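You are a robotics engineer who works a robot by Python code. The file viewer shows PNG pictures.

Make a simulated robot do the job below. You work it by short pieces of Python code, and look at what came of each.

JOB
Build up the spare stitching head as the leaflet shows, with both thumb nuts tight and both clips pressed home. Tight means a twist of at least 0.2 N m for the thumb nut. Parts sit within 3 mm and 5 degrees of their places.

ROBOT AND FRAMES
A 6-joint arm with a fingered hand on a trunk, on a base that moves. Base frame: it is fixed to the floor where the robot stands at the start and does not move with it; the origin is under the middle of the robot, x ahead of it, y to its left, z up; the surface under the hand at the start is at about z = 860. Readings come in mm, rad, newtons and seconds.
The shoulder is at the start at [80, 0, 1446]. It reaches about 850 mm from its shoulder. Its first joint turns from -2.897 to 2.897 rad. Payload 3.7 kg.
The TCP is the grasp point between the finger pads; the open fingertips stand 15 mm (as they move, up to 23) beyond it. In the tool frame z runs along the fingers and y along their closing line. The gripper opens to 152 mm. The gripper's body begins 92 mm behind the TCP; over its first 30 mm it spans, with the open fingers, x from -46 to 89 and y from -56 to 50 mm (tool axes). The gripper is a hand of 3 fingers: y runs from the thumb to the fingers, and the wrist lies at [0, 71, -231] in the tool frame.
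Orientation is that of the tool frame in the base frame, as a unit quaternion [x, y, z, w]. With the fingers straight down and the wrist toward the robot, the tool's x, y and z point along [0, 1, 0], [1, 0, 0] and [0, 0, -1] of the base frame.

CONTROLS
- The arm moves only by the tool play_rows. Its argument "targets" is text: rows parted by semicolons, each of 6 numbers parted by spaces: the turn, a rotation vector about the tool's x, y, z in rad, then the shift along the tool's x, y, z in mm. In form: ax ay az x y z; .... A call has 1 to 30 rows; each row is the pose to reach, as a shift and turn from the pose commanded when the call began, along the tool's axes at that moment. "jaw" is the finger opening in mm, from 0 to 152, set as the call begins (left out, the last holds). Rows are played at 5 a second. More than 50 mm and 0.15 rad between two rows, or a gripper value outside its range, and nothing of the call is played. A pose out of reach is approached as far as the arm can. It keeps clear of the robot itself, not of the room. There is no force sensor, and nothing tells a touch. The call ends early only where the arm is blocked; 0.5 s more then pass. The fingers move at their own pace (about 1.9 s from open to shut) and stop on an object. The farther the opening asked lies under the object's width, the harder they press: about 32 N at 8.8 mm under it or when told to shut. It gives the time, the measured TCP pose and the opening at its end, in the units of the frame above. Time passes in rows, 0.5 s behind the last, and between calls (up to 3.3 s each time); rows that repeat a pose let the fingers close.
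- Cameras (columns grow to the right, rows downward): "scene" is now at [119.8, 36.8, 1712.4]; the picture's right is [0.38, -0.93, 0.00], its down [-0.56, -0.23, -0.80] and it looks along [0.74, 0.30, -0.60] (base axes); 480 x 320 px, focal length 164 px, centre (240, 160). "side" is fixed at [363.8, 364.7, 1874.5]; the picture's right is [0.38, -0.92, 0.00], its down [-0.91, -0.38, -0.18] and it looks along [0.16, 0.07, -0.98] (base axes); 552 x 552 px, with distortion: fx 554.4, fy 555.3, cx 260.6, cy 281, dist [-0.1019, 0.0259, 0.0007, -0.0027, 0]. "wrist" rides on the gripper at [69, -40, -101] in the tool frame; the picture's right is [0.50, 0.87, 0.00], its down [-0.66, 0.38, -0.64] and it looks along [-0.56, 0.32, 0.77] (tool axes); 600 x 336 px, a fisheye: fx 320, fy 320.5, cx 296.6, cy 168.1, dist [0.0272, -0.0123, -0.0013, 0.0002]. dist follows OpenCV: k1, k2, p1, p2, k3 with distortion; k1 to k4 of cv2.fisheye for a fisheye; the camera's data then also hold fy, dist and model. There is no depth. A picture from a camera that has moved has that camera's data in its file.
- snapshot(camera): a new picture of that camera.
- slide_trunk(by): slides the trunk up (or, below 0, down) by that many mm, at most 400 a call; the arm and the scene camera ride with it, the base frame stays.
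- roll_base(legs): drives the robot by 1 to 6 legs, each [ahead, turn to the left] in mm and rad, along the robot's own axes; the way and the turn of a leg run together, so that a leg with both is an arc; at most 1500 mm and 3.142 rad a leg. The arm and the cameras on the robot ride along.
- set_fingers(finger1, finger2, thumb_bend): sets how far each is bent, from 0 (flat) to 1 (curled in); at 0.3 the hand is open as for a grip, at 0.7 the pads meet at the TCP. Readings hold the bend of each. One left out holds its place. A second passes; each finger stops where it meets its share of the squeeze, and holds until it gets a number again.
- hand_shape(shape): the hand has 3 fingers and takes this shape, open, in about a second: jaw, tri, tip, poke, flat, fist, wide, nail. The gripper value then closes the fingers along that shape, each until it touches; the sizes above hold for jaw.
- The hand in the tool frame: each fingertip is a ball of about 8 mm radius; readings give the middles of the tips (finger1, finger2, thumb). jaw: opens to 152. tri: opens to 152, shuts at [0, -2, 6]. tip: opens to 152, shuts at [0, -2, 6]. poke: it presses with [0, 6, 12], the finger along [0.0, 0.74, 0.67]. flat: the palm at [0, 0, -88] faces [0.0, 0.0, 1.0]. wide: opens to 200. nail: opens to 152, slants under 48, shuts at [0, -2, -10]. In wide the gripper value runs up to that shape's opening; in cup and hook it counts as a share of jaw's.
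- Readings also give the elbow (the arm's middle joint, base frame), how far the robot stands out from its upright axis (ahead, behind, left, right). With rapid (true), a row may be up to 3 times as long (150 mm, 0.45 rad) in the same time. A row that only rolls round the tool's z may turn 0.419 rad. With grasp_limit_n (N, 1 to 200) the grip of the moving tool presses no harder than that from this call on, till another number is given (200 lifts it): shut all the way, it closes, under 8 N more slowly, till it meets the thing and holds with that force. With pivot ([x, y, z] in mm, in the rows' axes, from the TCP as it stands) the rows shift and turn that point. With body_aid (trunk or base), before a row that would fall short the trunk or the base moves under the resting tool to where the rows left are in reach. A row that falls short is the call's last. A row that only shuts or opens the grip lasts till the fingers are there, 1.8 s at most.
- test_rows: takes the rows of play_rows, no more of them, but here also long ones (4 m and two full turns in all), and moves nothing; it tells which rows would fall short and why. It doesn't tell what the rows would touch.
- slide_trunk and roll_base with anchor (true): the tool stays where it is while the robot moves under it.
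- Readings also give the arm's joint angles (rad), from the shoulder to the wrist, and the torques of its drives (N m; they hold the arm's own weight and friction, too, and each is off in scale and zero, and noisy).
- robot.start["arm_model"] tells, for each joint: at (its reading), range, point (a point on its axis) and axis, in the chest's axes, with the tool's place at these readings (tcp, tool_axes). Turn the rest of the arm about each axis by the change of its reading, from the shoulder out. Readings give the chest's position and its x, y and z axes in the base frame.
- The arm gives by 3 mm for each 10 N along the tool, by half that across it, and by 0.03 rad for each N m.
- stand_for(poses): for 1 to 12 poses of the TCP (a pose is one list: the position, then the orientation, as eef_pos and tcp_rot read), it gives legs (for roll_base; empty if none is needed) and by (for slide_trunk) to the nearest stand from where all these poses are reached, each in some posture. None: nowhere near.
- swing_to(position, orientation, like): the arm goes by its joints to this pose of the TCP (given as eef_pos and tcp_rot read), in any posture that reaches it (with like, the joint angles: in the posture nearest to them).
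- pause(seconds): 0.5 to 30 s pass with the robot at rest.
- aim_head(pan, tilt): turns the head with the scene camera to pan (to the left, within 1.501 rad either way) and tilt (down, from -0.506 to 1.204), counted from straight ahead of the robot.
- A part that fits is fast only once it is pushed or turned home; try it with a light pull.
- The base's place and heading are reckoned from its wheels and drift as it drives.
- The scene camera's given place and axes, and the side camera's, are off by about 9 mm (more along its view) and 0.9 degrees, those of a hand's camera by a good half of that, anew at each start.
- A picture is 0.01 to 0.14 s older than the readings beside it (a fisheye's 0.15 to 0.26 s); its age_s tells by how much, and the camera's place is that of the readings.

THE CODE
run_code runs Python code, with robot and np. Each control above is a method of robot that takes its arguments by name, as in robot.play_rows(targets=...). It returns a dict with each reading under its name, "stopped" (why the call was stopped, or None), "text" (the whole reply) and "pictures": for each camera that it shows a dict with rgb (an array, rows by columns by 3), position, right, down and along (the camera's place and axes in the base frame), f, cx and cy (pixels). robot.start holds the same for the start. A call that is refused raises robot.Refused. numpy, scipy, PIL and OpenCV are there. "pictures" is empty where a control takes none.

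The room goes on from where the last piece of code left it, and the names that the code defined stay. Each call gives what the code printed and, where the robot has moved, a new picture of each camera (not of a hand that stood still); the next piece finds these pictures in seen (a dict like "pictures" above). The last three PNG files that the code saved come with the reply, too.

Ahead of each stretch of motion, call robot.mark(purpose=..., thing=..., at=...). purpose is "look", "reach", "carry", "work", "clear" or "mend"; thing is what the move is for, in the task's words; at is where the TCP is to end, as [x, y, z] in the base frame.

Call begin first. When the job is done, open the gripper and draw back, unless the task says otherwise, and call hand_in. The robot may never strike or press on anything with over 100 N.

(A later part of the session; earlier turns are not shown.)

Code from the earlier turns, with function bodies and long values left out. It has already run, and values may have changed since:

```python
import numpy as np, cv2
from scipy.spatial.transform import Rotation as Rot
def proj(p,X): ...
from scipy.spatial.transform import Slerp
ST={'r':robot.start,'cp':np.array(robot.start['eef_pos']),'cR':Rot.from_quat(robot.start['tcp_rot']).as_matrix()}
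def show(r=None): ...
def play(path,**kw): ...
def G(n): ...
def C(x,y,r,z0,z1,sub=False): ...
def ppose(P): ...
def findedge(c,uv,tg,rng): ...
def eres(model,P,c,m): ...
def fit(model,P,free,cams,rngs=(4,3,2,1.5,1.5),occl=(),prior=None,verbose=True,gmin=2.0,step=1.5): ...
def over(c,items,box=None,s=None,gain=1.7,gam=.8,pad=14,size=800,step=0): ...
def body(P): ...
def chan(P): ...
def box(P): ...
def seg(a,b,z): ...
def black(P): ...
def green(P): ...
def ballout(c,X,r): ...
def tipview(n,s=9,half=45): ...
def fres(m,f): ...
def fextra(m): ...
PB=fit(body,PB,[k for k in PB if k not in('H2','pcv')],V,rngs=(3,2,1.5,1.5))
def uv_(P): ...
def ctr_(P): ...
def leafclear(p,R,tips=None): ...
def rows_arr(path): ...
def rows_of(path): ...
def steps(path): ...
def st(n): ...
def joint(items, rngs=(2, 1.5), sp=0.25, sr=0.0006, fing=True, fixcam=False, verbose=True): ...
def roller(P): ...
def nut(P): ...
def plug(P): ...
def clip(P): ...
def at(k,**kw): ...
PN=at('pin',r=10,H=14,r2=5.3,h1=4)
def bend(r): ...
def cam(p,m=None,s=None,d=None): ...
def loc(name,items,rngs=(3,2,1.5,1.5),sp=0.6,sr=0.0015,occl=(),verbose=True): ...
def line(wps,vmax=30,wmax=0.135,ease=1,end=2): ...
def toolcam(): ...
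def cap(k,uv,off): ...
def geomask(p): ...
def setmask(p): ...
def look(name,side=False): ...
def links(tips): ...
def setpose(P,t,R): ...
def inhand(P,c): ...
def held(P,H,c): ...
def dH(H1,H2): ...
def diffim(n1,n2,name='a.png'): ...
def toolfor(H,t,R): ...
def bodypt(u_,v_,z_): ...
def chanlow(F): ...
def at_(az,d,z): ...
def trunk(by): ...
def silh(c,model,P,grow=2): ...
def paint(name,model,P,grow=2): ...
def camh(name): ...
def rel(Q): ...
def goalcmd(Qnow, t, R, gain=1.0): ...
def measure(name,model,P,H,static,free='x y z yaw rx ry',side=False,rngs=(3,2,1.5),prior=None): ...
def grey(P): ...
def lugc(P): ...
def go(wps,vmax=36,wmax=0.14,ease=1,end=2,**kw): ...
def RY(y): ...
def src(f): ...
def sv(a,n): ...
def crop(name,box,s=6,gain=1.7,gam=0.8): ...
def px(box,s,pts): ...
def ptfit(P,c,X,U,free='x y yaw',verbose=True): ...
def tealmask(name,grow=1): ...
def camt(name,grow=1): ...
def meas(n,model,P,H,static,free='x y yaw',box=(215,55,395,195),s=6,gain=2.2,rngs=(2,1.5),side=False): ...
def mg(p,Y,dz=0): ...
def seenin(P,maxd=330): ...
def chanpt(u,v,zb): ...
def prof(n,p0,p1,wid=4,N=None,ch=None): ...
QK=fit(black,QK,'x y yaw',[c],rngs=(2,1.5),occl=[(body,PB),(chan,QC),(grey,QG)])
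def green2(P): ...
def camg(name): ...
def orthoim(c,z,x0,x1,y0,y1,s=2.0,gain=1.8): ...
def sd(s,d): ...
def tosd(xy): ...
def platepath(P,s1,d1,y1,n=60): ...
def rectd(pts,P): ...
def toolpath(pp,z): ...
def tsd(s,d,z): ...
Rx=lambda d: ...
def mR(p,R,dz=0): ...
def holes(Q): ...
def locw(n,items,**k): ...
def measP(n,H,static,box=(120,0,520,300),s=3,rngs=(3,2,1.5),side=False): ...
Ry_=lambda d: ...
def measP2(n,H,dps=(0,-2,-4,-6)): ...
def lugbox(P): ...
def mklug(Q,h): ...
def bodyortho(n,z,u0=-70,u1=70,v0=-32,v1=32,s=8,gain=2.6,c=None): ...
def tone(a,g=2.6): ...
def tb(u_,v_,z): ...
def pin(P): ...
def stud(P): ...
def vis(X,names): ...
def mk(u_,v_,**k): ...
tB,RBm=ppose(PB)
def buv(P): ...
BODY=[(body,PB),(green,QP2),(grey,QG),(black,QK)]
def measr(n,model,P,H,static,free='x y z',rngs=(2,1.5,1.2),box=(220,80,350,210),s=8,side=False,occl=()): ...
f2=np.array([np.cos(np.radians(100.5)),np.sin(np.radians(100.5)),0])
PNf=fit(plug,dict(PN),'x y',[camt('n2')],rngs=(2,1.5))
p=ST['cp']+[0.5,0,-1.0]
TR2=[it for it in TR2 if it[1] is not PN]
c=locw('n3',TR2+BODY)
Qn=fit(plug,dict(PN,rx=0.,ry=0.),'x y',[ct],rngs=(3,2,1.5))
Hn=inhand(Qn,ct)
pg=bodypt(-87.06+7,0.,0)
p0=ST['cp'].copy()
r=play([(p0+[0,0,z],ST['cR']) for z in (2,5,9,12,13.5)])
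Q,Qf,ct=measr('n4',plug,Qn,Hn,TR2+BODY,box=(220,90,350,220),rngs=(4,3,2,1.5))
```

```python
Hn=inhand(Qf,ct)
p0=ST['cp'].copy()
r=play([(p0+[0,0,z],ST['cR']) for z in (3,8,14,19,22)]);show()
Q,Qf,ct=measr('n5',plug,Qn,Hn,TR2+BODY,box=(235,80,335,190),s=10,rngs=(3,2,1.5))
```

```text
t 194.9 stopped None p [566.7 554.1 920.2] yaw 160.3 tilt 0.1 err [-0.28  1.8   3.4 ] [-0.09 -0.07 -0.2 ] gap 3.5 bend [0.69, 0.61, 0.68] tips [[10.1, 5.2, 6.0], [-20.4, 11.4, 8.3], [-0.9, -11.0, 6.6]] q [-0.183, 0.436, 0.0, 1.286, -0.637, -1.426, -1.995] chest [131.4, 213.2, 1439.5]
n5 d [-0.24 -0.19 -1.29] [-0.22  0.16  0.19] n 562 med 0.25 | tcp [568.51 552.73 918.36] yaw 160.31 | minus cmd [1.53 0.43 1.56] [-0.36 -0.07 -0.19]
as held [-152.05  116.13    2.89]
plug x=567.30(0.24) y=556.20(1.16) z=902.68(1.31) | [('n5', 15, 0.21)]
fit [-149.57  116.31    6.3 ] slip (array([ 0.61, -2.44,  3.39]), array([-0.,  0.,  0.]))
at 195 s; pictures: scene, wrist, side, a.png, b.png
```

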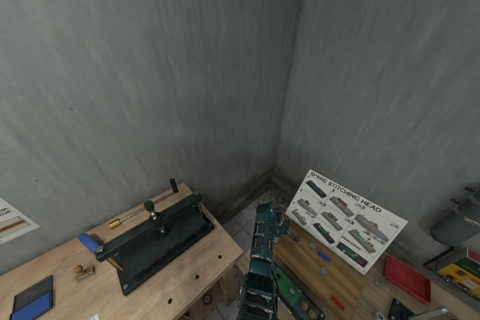

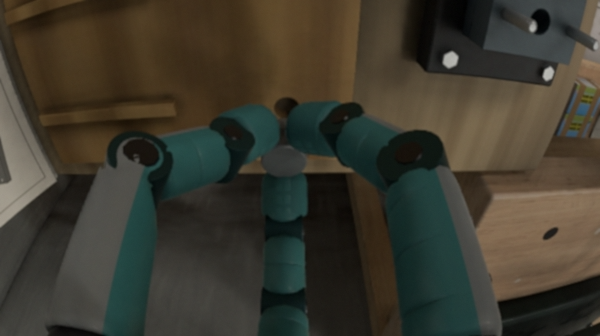

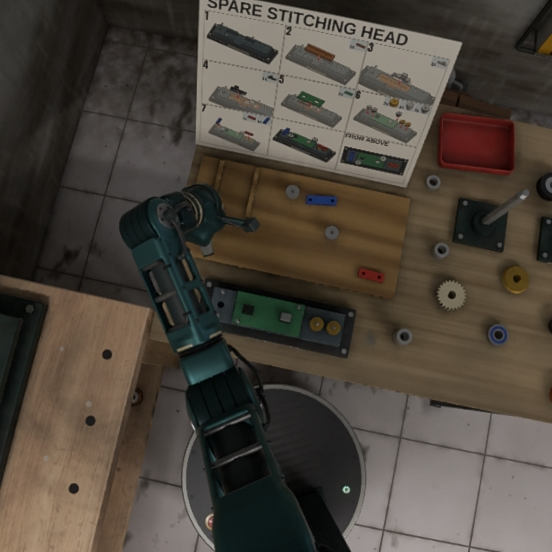

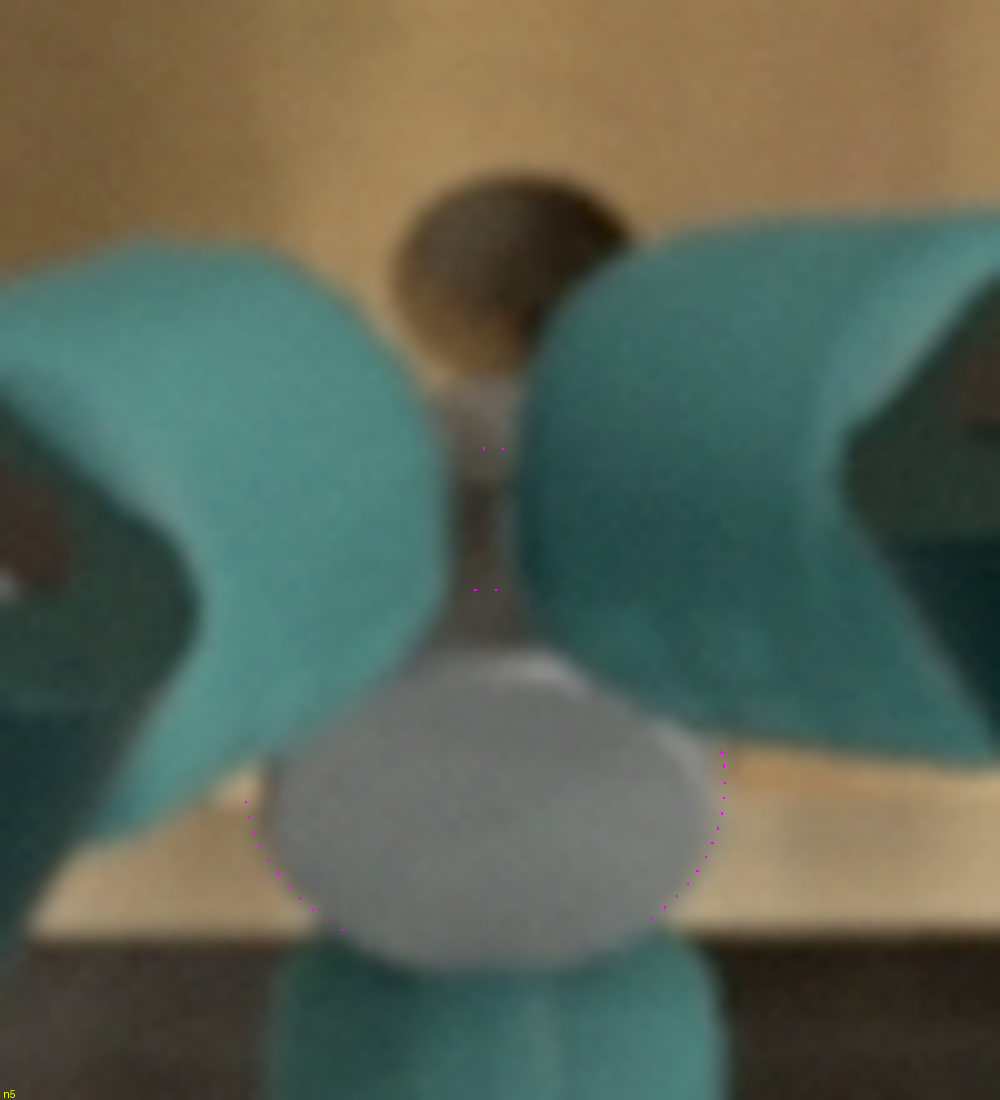

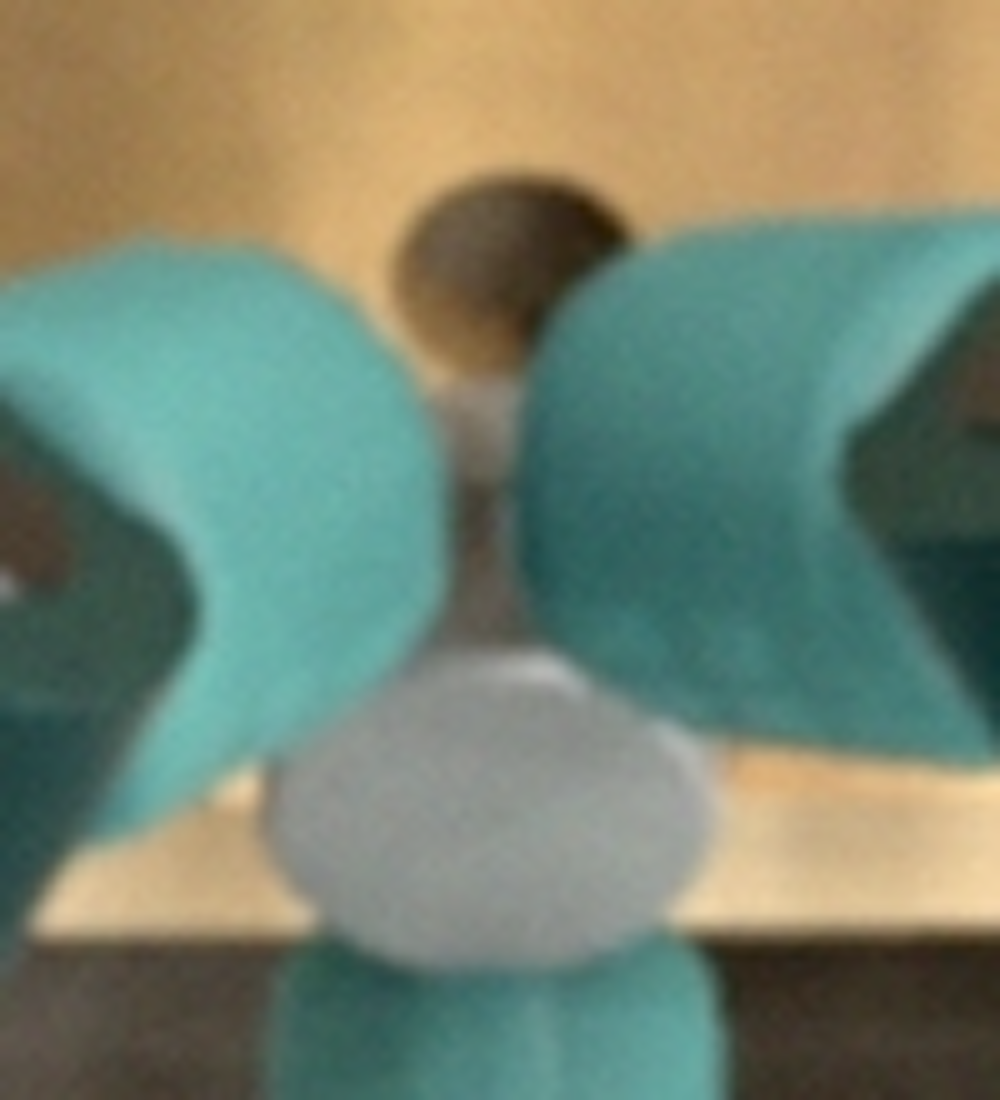

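```python
def plug2(P): return [C(0,0,P['r2'],-P['ls'],0),C(0,0,P['r'],0,P['hh'])]
look('n6');paint('n6',plug,Qf,8);c=locw('n6',TR2+BODY)
print(np.abs(G('n6')['rgb'][110:180,255:315].astype(float)-G('n5')['rgb'][110:180,255:315]).mean())
from scipy.optimize import least_squares
def circ(P,r,z,n=720):
    t,R=ppose(P);a=np.linspace(0,2*np.pi,n,endpoint=False);return np.c_[r*np.cos(a),r*np.sin(a),np.full(n,z)]@R.T+t
def feats(P,c):
    T=proj(c,circ(P,P['r']-0.25,P['hh']-0.2));Bm=proj(c,circ(P,P['r'],0));S=proj(c,circ(P,P['r2'],-P['ls']))
    return np.array([T[:,0].min(),T[:,0].max(),T[:,1].min(),T[:,1].max(),Bm[:,1].min(),S[:,1].min()])
from scipy.ndimage import map_coordinates,gaussian_filter1d
def prof(n,x0,x1,y0,y1,axis):
    im=G(n)['rgb'].astype(float)[y0:y1,x0:x1]
    return im.mean(axis=axis)
np.set_printoptions(linewidth=200)
for n in ('n2','n4','n5','n6'):
    v=prof(n,282,286,110,186,1);print(n,'col');print(np.round(v.mean(1)).astype(int));print(np.round(v[:,0]-v[:,2]).astype(int))
    h=prof(n,252,316,159,163,0);print(n,'row');print(np.round(h.mean(1)).astype(int));print(np.round(h[:,0]-h[:,2]).astype(int))
P0=dict(x=565.87,y=558.96,z=871.8,yaw=0,rx=0.,ry=0.,r=9.9,hh=10.35,r2=5.5,ls=11.8)
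print(feats(P0,cam('n2')))
sv(crop('n6',(235,80,335,190),10,2.6),'b.png')
```

```text
n6 d [-0.32 -0.18 -1.35] [-0.21  0.15  0.18] n 568 med 0.25 | tcp [568.43 552.73 918.29] yaw 160.30 | minus cmd [1.46 0.43 1.49] [-0.35 -0.08 -0.2 ]
2.443174603174603
n2 col
[22 21 21 20 19 19 17 16 16 14 13 12 11 10 10 10 11 12 16 17 18 18 19 20 22 22 24 25 26 27 30 41 55 62 61 58 57 56 56 56 56 56 58 58 59 60 60 59 58 59 57 57 57 57 56 56 56 56 56 56 55 55 55 55 54 54
 52 45 34 27 25 27 29 31 34 36]
[ 22  22  21  20  20  19  18  18  17  16  15  14  13  13  13  12  11  10   9   9   8   8   9   9   9   8   9  10  10  10   8   6   4   3   2   2   1   2   2   2   1   1   1   2   2   1   1   0   1
   2   2   2   2   1   1   1   1   1   1   1   1   1   2   1   1   0   0  -2  -5  -8 -12 -15 -16 -17 -17 -17]
n2 row
[30 30 29 29 30 33 40 49 54 56 58 57 58 58 59 59 60 59 59 59 58 58 58 59 59 58 58 58 58 57 58 58 57 57 58 59 59 60 60 60 61 60 61 62 62 63 63 64 65 67 70 64 53 41 37 38 40 40 40 39 40 41 42 42]
[25 24 23 22 19 14  9  4  2  2  1  1  2  1  1  1  1  1  1  0  1  1  0  0  1  0  1  1  1  1  2  2  2  2  1  2  1  2  2  2  2  1  1  2  1  2  1  1  1  2  4  9 14 21 26 28 30 30 30 30 30 30 31 32]
n4 col
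[22 23 23 21 21 21 20 22 25 27 27 27 27 27 25 21 16 15 16 16 17 18 20 21 21 23 23 24 24 26 32 41 48 50 49 48 48 48 47 47 46 47 47 48 48 47 47 47 46 48 48 48 48 48 48 47 48 46 46 45 44 43 42 41 38 32
 27 27 29 30 32 31 33 34 35 35]
[ 20  20  20  19  18  16  13  10   8   8   8   7   8   8   8   7   7   7   8   8   9   9   8   8   8   8   7   7   7   6   4   1   0   0   0   1   0   0   0   0   0   0   1   1   1   0   1   0   0
   0   0   0   0   0   0   1   1   1   0   0   0   0   0  -1  -3  -7 -12 -15 -16 -17 -17 -18 -18 -19 -20 -20]
n4 row
[16 16 16 16 16 16 16 18 26 37 43 46 46 47 47 47 48 48 48 48 47 47 47 47 46 47 47 48 48 48 48 48 48 48 49 49 49 49 49 50 50 50 51 52 52 53 53 53 52 52 52 54 55 58 53 47 44 44 44 44 44 43 43 42]
[16 17 18 19 18 19 18 15 10  6  3  2  2  1  1  1  1  0  0  0  0  0  0  0  0  0  0  0  0  1  1  0  0 -1  0  0  0  0  1  1  1  1  1  0  0  0  1  0  0  0 -1  0  2  6 15 24 30 33 34 34 34 33 33 33]
n5 col
[19 21 24 26 29 30 31 36 42 45 45 43 41 38 36 33 32 29 24 22 22 23 23 24 24 25 25 26 28 28 28 28 27 28 33 44 53 56 53 51 50 50 50 50 51 52 52 53 53 52 52 51 52 53 54 54 53 53 52 52 51 50 49 48 46 44
 40 34 31 33 34 35 36 37 38 39]
[ 16  18  22  24  25  25  24  20  14  11   9   9   8   7   7   6   5   4   4   3   2   2   2   2   4   5   5   5   5   5   5   6   5   5   4   2   2   1   1   1   0   0   0   0   0   0   0  -1   0
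   0   0   0   0   0   0   0   0  -1  -1  -1   0   0   0   0  -1  -4  -8 -12 -16 -18 -19 -20 -19 -19 -19 -20]
n5 row
[57 57 56 55 59 62 64 64 56 46 45 50 52 52 52 53 53 53 52 53 53 53 53 53 53 53 52 53 53 52 52 52 52 52 53 54 54 54 56 56 56 56 56 57 57 57 58 58 59 59 60 60 62 66 70 72 72 72 72 72 70 68 66 65]
[ 1  7 13 18 24 29 32 31 24 14  7  3  2  0  0  1  1  0 -1  0  0  1  1  0  0  0 -1 -1  0 -1  0  0  0  0  0  0 -1 -1 -1  0  0 -1  0  0  0  0  0  0  0  0  0  0  2  6 13 22 30 34 36 36 36 36 35 34]
n6 col
[21 23 26 29 31 32 33 38 45 48 48 46 44 41 38 36 33 30 25 24 24 25 24 24 25 26 27 28 29 30 30 29 28 30 35 47 56 59 56 54 53 53 53 53 54 55 55 55 55 55 55 55 55 56 57 57 57 56 55 55 53 53 52 50 49 46
 41 36 34 35 35 36 37 39 40 41]
[ 18  20  22  23  25  25  24  21  16  12  10   9   9   8   6   6   6   4   3   2   2   2   2   3   3   4   4   5   5   6   7   6   6   5   4   2   1   1   0   0   0   0   0   0   0   0   0   0   0
   0   0   0   0   0  -1  -1   0   0   0   0   0   0   0   0  -2  -4  -8 -13 -17 -19 -20 -20 -21 -21 -21 -21]
n6 row
[60 60 58 58 61 65 67 67 59 48 48 52 55 55 55 54 55 56 56 55 56 56 56 56 57 56 56 55 55 55 55 55 55 56 56 57 57 58 58 58 59 59 60 60 60 60 60 62 62 62 61 62 64 69 73 76 77 76 76 76 74 72 70 68]
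[ 0  8 14 19 24 29 32 31 25 15  7  3  1  0  0  0  0  0 -1 -1 -1  0  0  0  0  0  0  1  0  0  0  0  0  0  0  0 -1  0 -1 -2 -1  0 -1  0  0  0  0  0  0  0  0  0  2  6 14 24 32 37 38 38 38 37 36 36]
[257.9  303.48 141.24 177.18 127.25 121.69]
at 195 s; pictures: b.png
```

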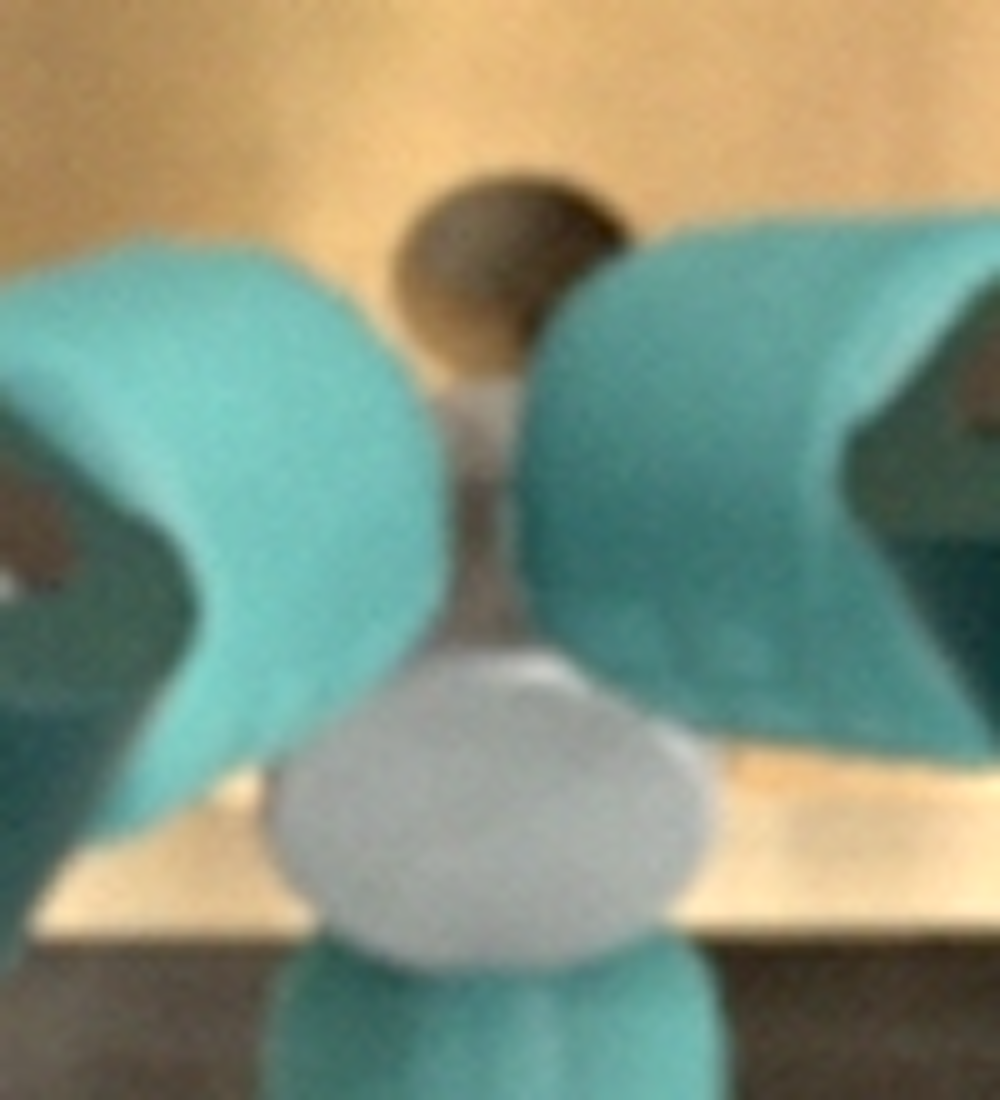

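```python
def fitplug(n,obs,P,H0,sig=(0.5,0.5,0.4,0.5,0.6,0.6),lsfree=False):
    c=cam(n)
    def mkP(x):
        R=c['tR']@Rot.from_rotvec(np.radians([x[3],x[4],0])).as_matrix()@H0[1]
        tc=c['tp']+c['tR']@np.array(x[:3])  # point on the axis 8 mm above the head's underside
        Q=setpose(P,tc-R[:,2]*8.0,R);Q['ls']=x[5];return Q
    def f(x):
        Q=mkP(x);r=(feats(Q,c)-obs)/np.array(sig);r=r[np.isfinite(r)]
        along=x[0]*-0.866+x[1]*0.5;lat=x[0]*0.5+x[1]*0.866
        return np.r_[r,(along-6.9)/0.5,(x[3]*-0.866+x[4]*0.5)/2.0,(x[5]-11.8)/0.5]
    s=least_squares(f,[-6,3.5,6.5,0,0,11.8]);print(n,np.round(s.x,2),'res',np.round(s.fun,1),'sd',np.round(np.sqrt(np.diag(np.linalg.inv(s.jac.T@s.jac))),2));return mkP(s.x)
H0=inhand(P0,cam('n2'))
Q4=fitplug('n4',np.array([260.7,305.9,140.8,174.5,125.2,np.nan]),P0,H0)
Q5=fitplug('n5',np.array([260.7,305.6,144.7,175.8,127.3,117.5]),P0,H0)
def tiltv(Q): t,R=ppose(Q);return np.round(np.degrees(np.arcsin((RBm.T@R[:,2])[:2])),1)
print(tiltv(Q4),tiltv(Q5))
ct=camt('n6',0)
Q6=fit(plug2,dict(Q5),'x y rx ry',[ct],rngs=(2,1.5,1.2));print(tiltv(Q6),ctr_(Q6)-ctr_(Q5))
ct=cam('n6');ct['fm']=np.zeros_like(ct['fm'])
sv(over(ct,[(plug2,Q5)],box=(250,105,320,185),s=13),'a.png');sv(over(ct,[(plug2,Q6)],box=(250,105,320,185),s=13),'b.png')
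```

```text
n4 [-5.64  3.83  7.98  2.09  3.62 11.8 ] res [ 0.  -0.  -0.1 -0.2  0.5 -0.2 -0.   0. ] sd [0.41 0.24 0.63 1.83 1.42 0.5 ]
n5 [-5.77  3.87  6.59  4.4   7.79 11.9 ] res [-0.6  0.6 -0.1 -0.4  0.3  0.2  0.1  0.   0.2] sd [0.4  0.24 0.61 1.79 1.27 0.4 ]
[-4.2 -0. ] [-9.2  0.2]
plug2 x=567.16(0.36) y=558.18(0.23) rx=-8.86(0.90) ry=-3.52(2.17) | [('n6', 31, 0.22)]
[-9.4 -1.9] [0.13 0.02 0.  ]
at 195 s; pictures: a.png, b.png
```

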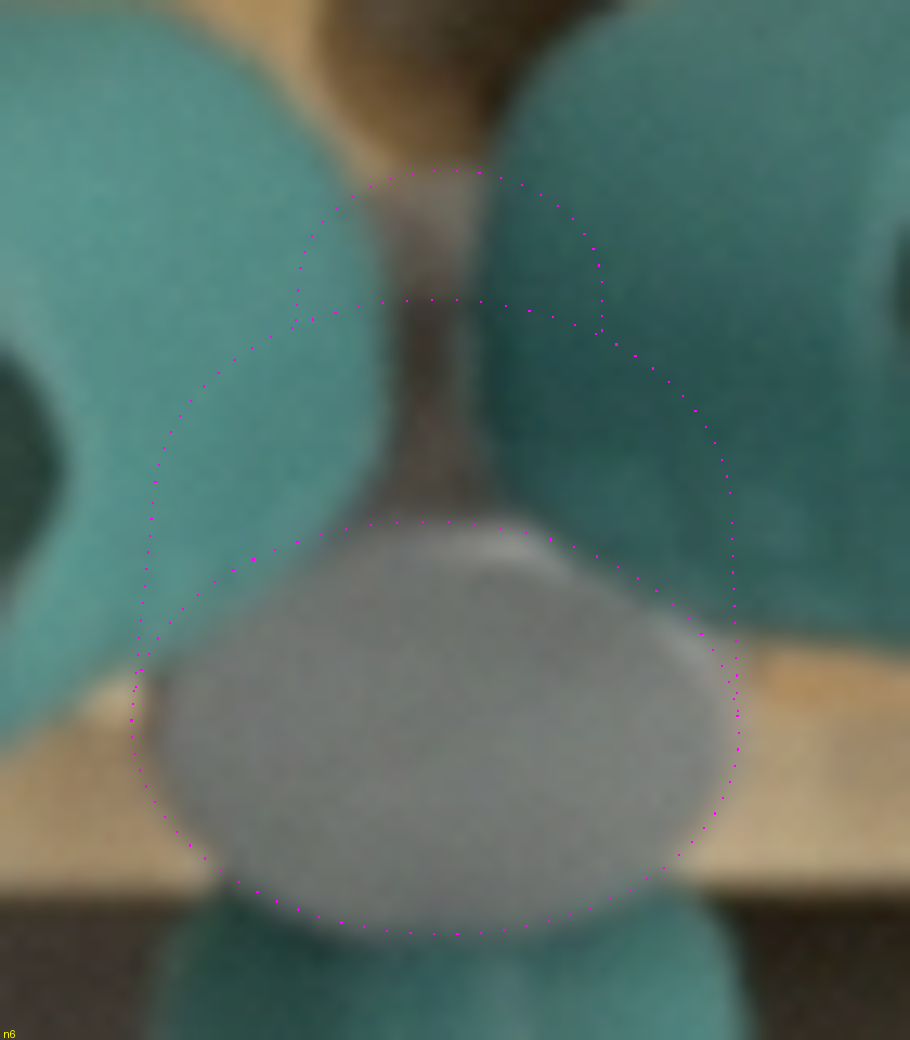

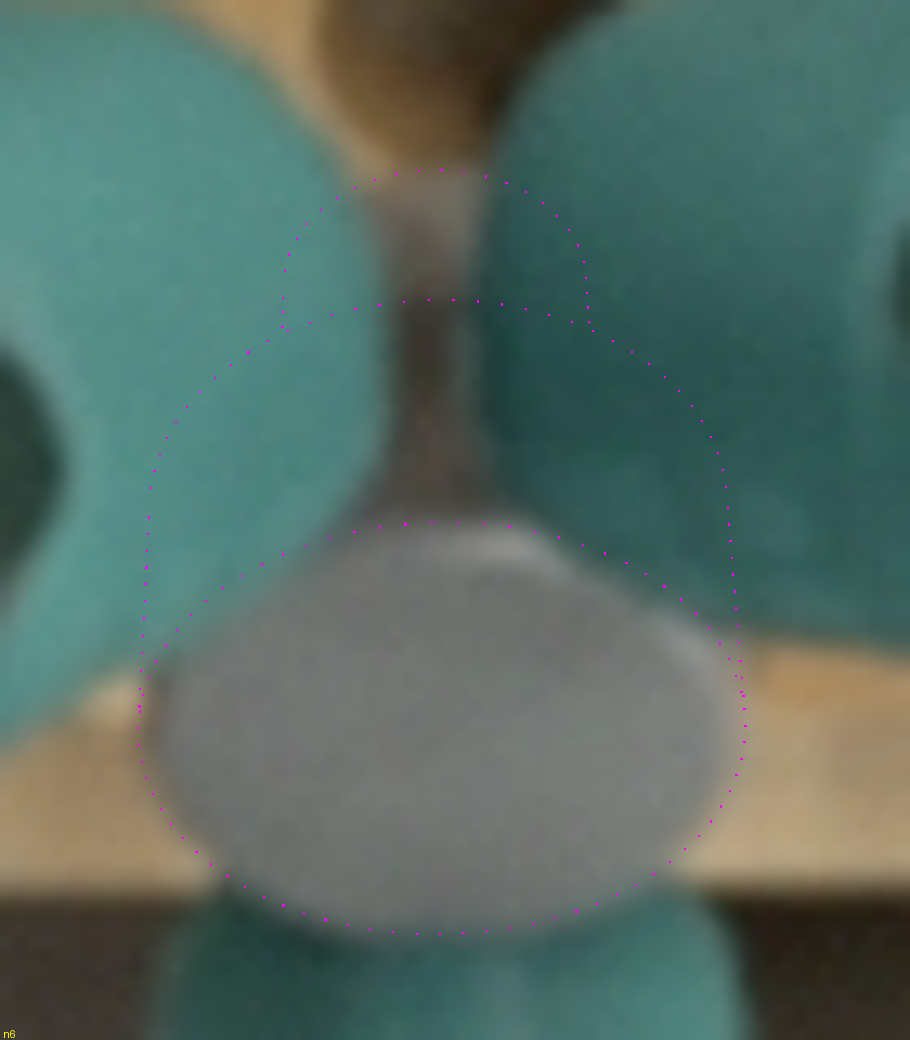

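```python
t5,R5=ppose(Q5);t6,R6=ppose(Q6)
Qm=setpose(Q5,(t5+t6)/2,Slerp([0,1],Rot.from_matrix([R5,R6]))(0.5).as_matrix())
c=cam('n6');Hn=inhand(Qm,c)
def upright(Q):
    t,R=ppose(Q);ax=np.cross(R[:,2],[0,0,1.]);return Rot.from_rotvec(ax/np.linalg.norm(ax)*np.arcsin(np.linalg.norm(ax))).as_matrix()
dR=upright(Qm);Rg=dR@ST['cR'];Rg_act=dR@c['tR']
def plugcmd(tipz,e=np.array([-1.0,0.3,3.5])): return bodypt(-87.06,0,tipz+Qm['ls'])-Rg_act@Hn[0]-e
pt=plugcmd(11);ph=plugcmd(31);p0=ST['cp'].copy();print(pt,ph,p0,mR(pt,Rg),mR(ph,Rg),mR(plugcmd(-8),Rg))
sl=Slerp([0,1],Rot.from_matrix([ST['cR'],Rg]))
r=go([(p0+(ph-p0)*[0.15,0.15,0.7],sl(0.2).as_matrix()),(p0+(ph-p0)*[0.6,0.6,1.05],sl(0.7).as_matrix()),(ph,Rg),(pt,Rg)],vmax=20,wmax=0.06,ease=1,end=3)
look('n7');Q=held(Qm,Hn,cam('n7'));paint('n7',plug2,Q,5);c=locw('n7',TR2+BODY)
Q=held(Qm,Hn,c)
def tipof(Q): t,R=ppose(Q);return np.round(RBm.T@(t-R[:,2]*Q['ls']-tB),2)
print('tip',tipof(Q),'tilt',tiltv(Q))
ct=cam('n7');ct['fm']=np.zeros_like(ct['fm'])
sv(over(ct,[(plug2,Q),(body,PB)],box=(215,70,355,200),s=8),'a.png');sv(crop('n7',(215,70,355,200),8,2.6),'b.png')
```

```text
[467.31 465.59 929.15] [467.31 465.59 949.15] [566.98 552.3  916.8 ] 0.469 0.401 0.534
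t 197.4 stopped None p [467.2 465.9 933.7] yaw 160.6 tilt 9.3 err [-0.11  0.31  4.55] [-0.09  0.27 -0.26] gap 3.5 bend [0.69, 0.61, 0.68] tips [[10.1, 5.2, 6.0], [-20.4, 11.4, 8.3], [-0.9, -11.0, 6.6]] q [-0.113, 0.003, 0.0, 1.965, -0.469, -1.559, -2.108] chest [131.7, 213.3, 1439.5]
n7 d [-0.45 -0.06  3.05] [-0.11  0.26  0.08] n 609 med 0.25 | tcp [467.23 465.59 936.21] yaw 160.59 | minus cmd [-0.08  0.    7.07] [-0.31  0.48 -0.22]
tip [-86.67   0.63  14.59] tilt [0.2 0.5]
at 197 s; pictures: scene, wrist, side, a.png, b.png
```

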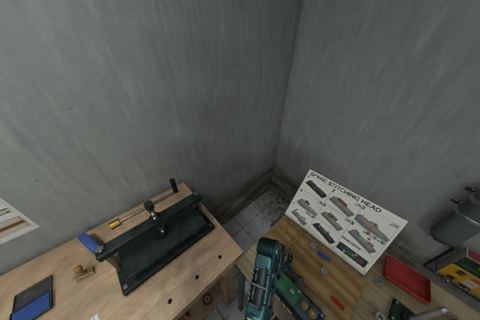

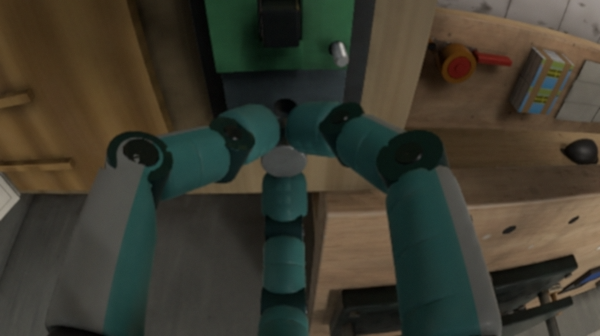

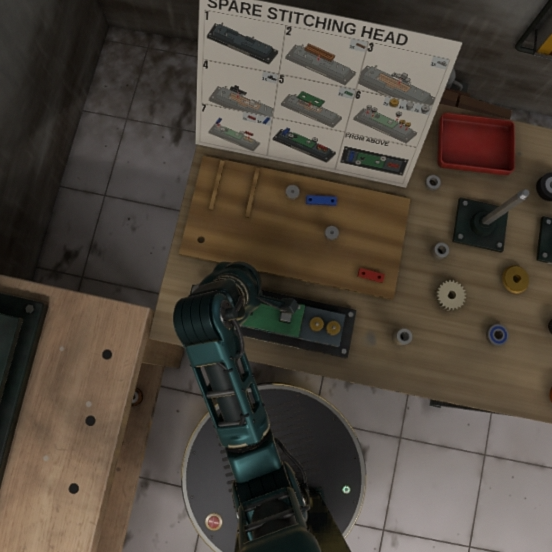

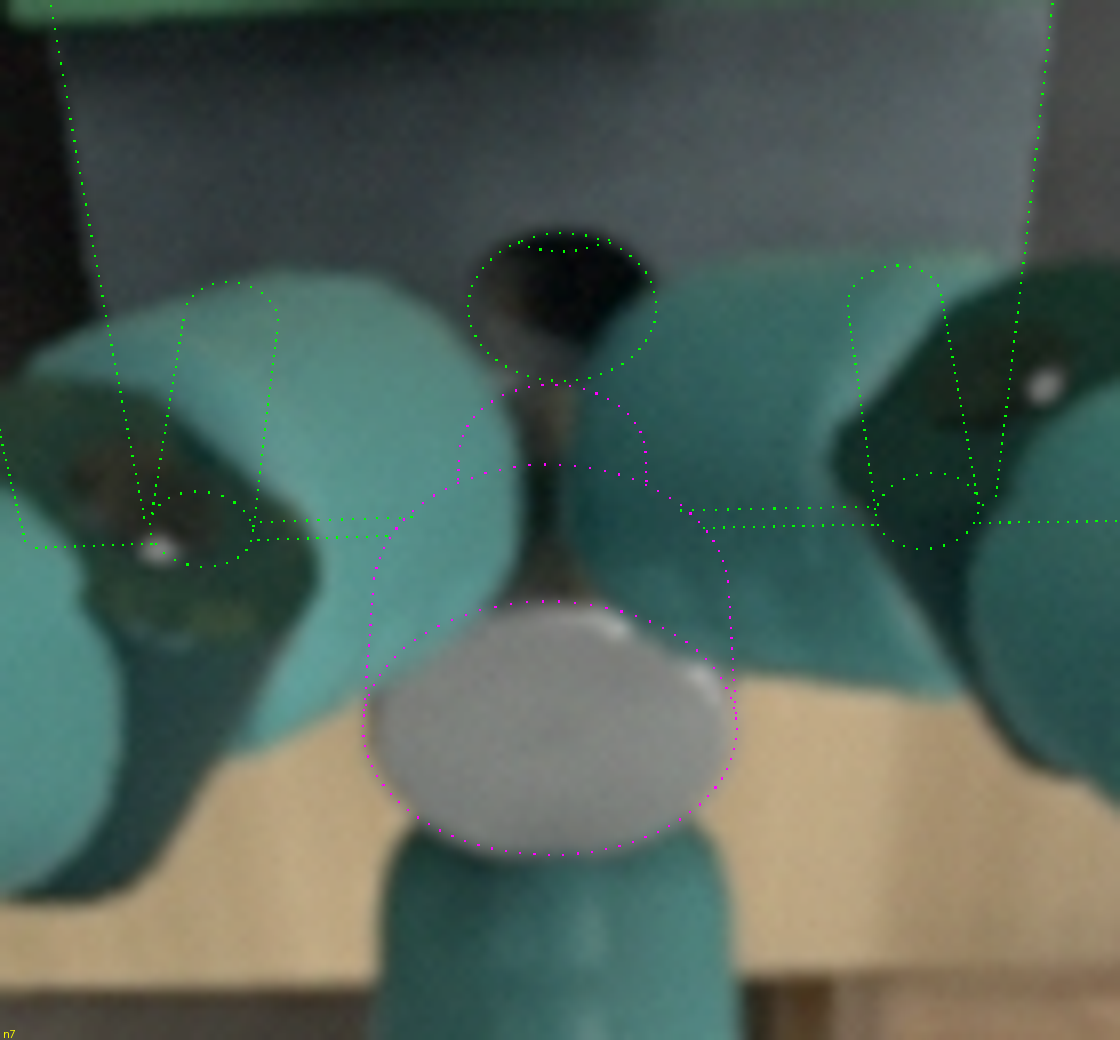

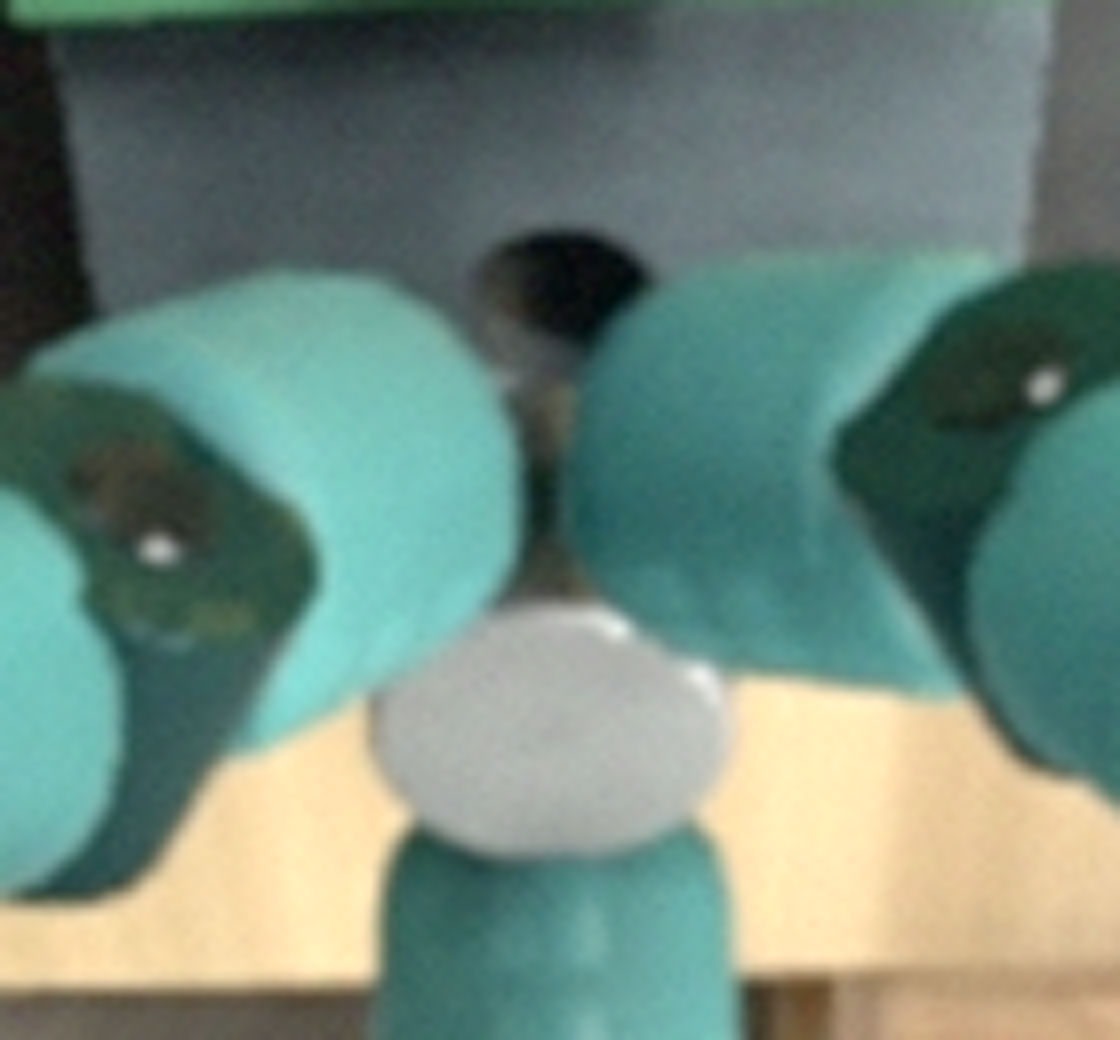

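```python
sv(over(cam('n7'),TR2+BODY,box=(170,0,420,130),s=5),'a.png')
for nm,items,oc in [('body',[(body,PB)],BODY[1:]),('body+ribs',[(body,PB)]+TR2,BODY[1:]),('body+black',[(body,PB),(black,QK)],[BODY[1]]),('all',TR2+BODY,[])]:
    c=locw('n7',items,occl=oc);Q=held(Qm,Hn,c);print(nm,'tip',tipof(Q))
```

```text
n7 d [-0.71 -0.05  3.36] [-0.02  0.05  0.09] n 173 med 0.22 | tcp [466.97 465.61 936.53] yaw 160.62 | minus cmd [-0.34  0.02  7.38] [-0.21  0.27 -0.21]
body tip [-86.75   0.48  14.91]
n7 d [-0.47  0.14  3.23] [-0.23  0.25  0.06] n 440 med 0.21 | tcp [467.21 465.79 936.39] yaw 160.56 | minus cmd [-0.1   0.21  7.25] [-0.42  0.46 -0.24]
body+ribs tip [-86.82   0.65  14.76]
n7 d [-0.79 -0.32  3.29] [ 0.04 -0.03  0.02] n 219 med 0.28 | tcp [466.9  465.33 936.46] yaw 160.56 | minus cmd [-0.41 -0.26  7.31] [-0.15  0.19 -0.28]
body+black tip [-86.52   0.4   14.85]
n7 d [-0.45 -0.06  3.05] [-0.11  0.26  0.08] n 609 med 0.25 | tcp [467.23 465.59 936.21] yaw 160.59 | minus cmd [-0.08  0.    7.07] [-0.31  0.48 -0.22]
all tip [-86.67   0.63  14.59]
at 197 s; pictures: a.png
```

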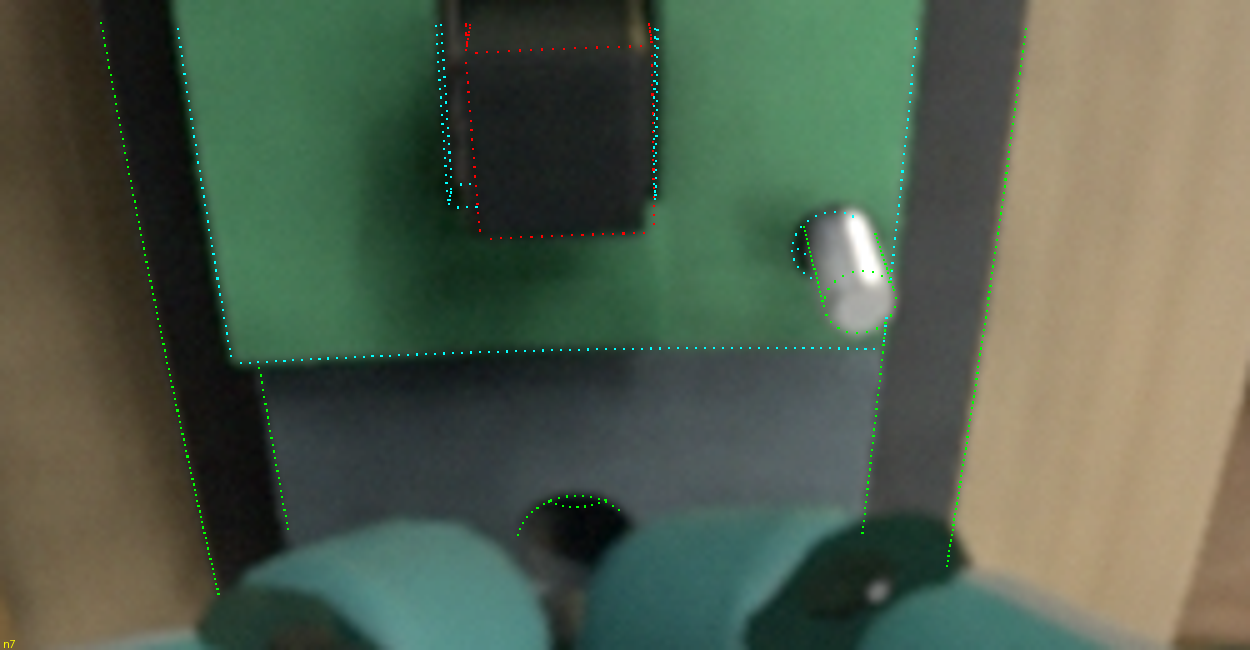

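```python
p0=ST['cp'].copy();d=RBm@np.array([-0.4,-0.55,-9.5])
r=play([(p0+d*s,ST['cR']) for s in (0.35,0.7,0.92,1.0)]);show()
def mplug(n):
    look(n);Q=held(Qm,Hn,cam(n));paint(n,plug2,Q,5);c=locw(n,TR2+BODY)
    Q=held(Qm,Hn,c);print('tip',tipof(Q),'tilt',tiltv(Q))
    ct=cam(n);ct['fm']=np.zeros_like(ct['fm'])
    sv(over(ct,[(plug2,Q),(body,PB)],box=(215,70,355,200),s=8),'a.png');sv(crop(n,(215,70,355,200),8,2.8),'b.png');return Q
Q=mplug('n8')
```

```text
t 198.4 stopped None p [466.5 467.1 924.9] yaw 160.6 tilt 9.3 err [-0.2   1.22  5.25] [-0.09  0.27 -0.26] gap 3.5 bend [0.69, 0.61, 0.68] tips [[10.1, 5.2, 6.0], [-20.4, 11.4, 8.3], [-0.9, -11.0, 6.6]] q [-0.117, -0.003, 0.0, 1.937, -0.471, -1.529, -2.089] chest [131.4, 213.2, 1439.5]
n8 d [-0.47 -0.23  1.27] [-0.21  0.02  0.02] n 579 med 0.27 | tcp [466.33 466.23 926.06] yaw 160.52 | minus cmd [-0.36  0.35  6.41] [-0.4   0.31 -0.29]
tip [-87.41  -0.06   4.42] tilt [0.  0.4]
at 198 s; pictures: scene, wrist, side, a.png, b.png
```

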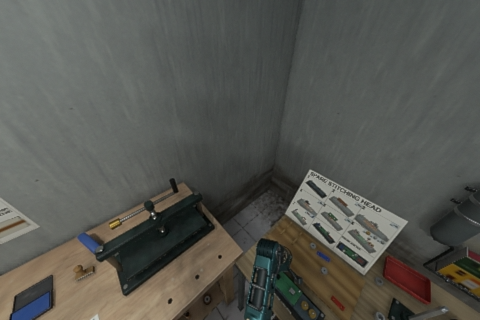

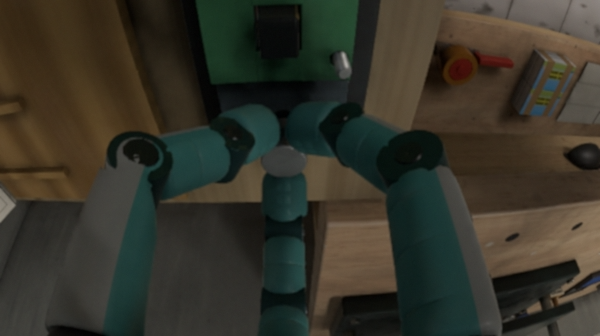

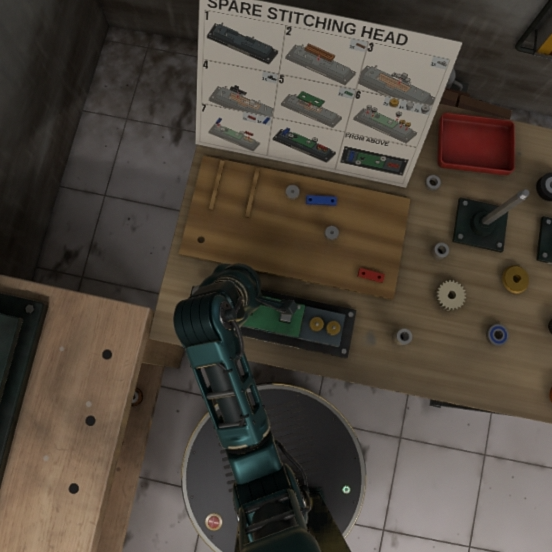

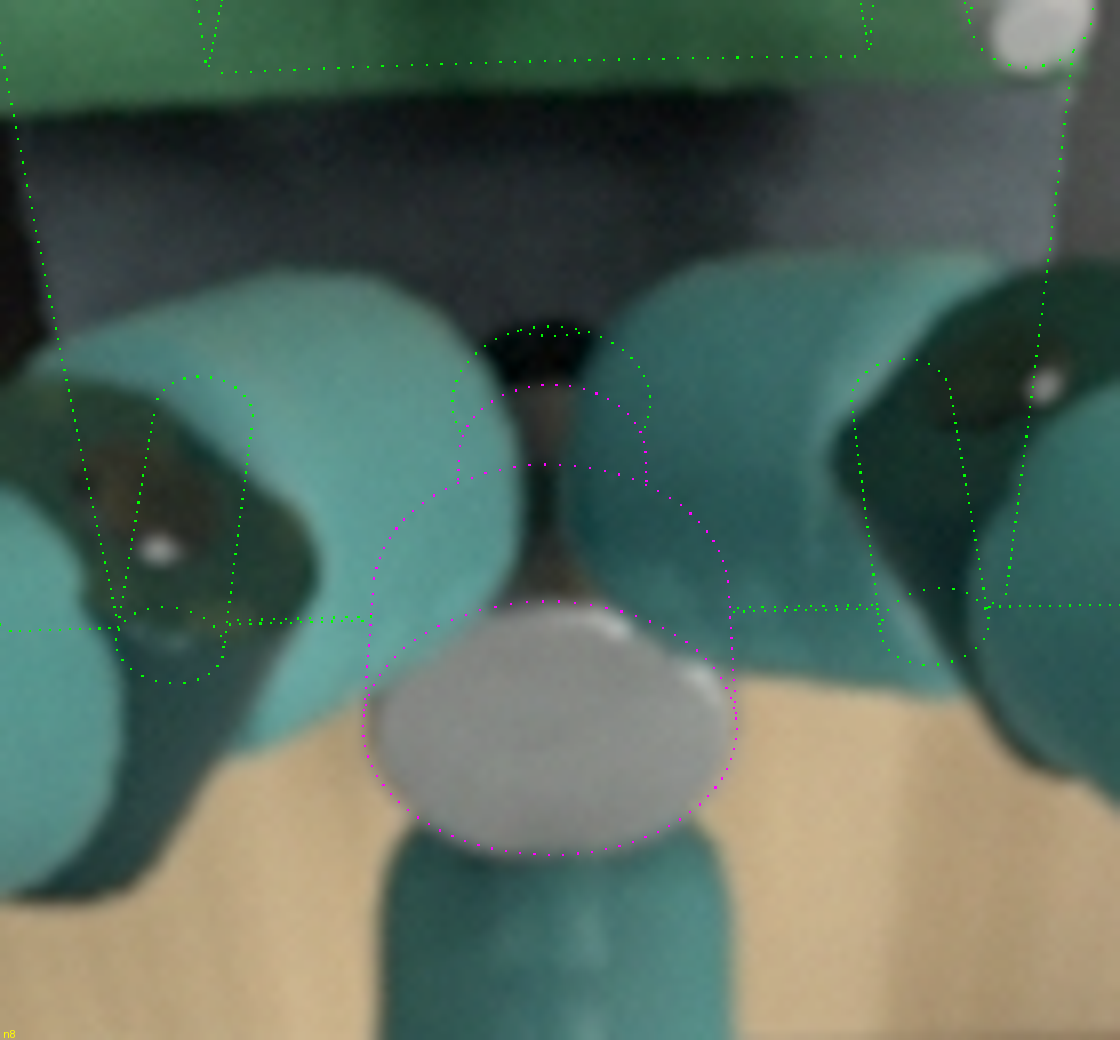

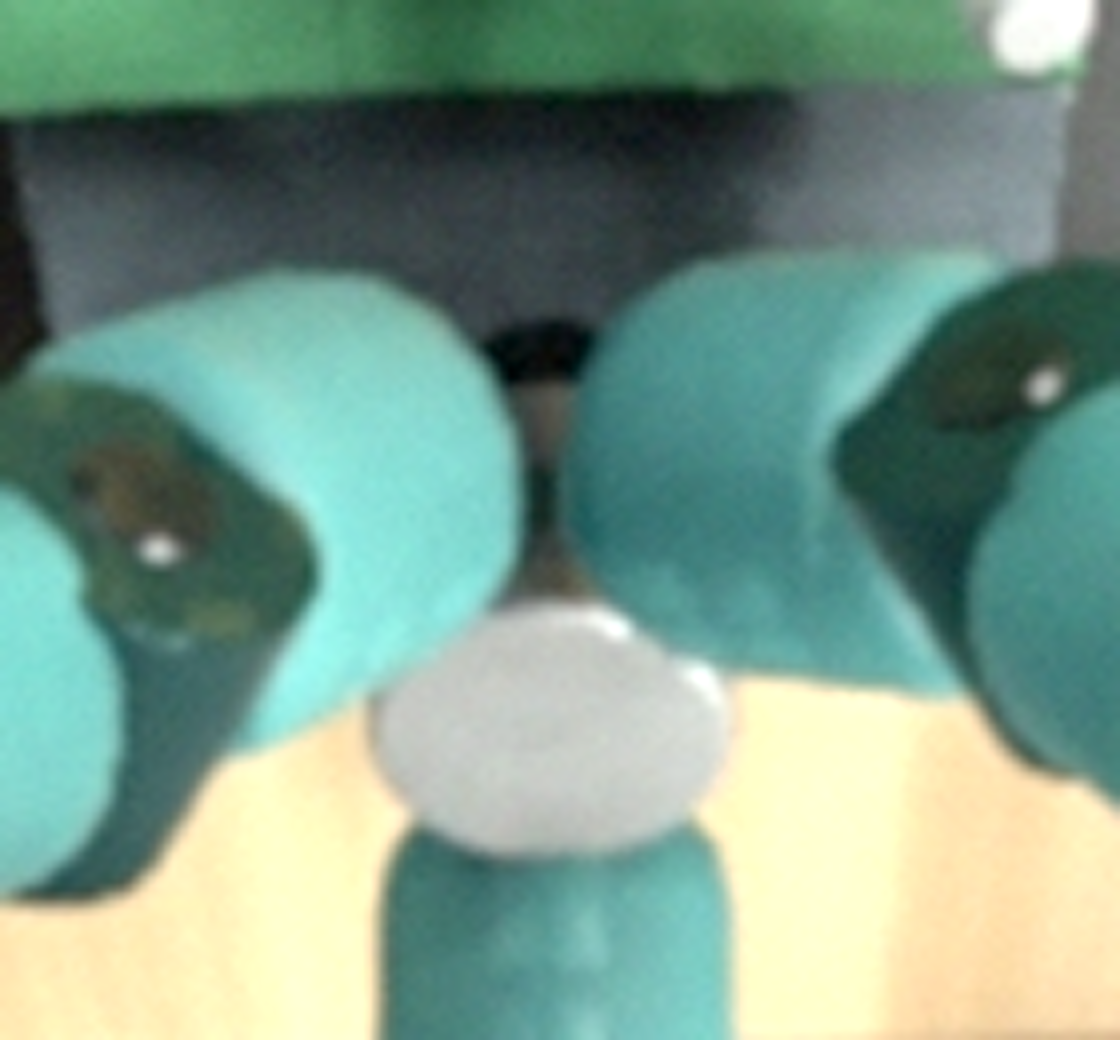

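```python
p0=ST['cp'].copy();d=RBm@np.array([0.6,0.0,-2.8])
r=play([(p0+d*s,ST['cR']) for s in (0.6,1.0)]);show()
Q=mplug('n9')
```

```text
t 199.1 stopped None p [466.8 466.4 924. ] yaw 160.6 tilt 9.3 err [-0.01  1.11  7.15] [-0.03  0.18 -0.27] gap 3.3 bend [0.69, 0.61, 0.68] tips [[8.7, 5.0, 6.3], [-20.4, 11.4, 8.3], [-0.1, -9.7, 6.2]] q [-0.112, -0.007, 0.0, 1.936, -0.468, -1.522, -2.089] chest [131.1, 213.1, 1439.5]
n9 d [-0.35  0.06  0.97] [-0.24  0.1   0.04] n 575 med 0.29 | tcp [466.55 465.03 923.69] yaw 160.58 | minus cmd [-0.26 -0.26  6.84] [-0.29  0.36 -0.24]
tip [-86.24  -0.09   2.07] tilt [0.1 0.4]
at 199 s; pictures: scene, wrist, side, a.png, b.png
```

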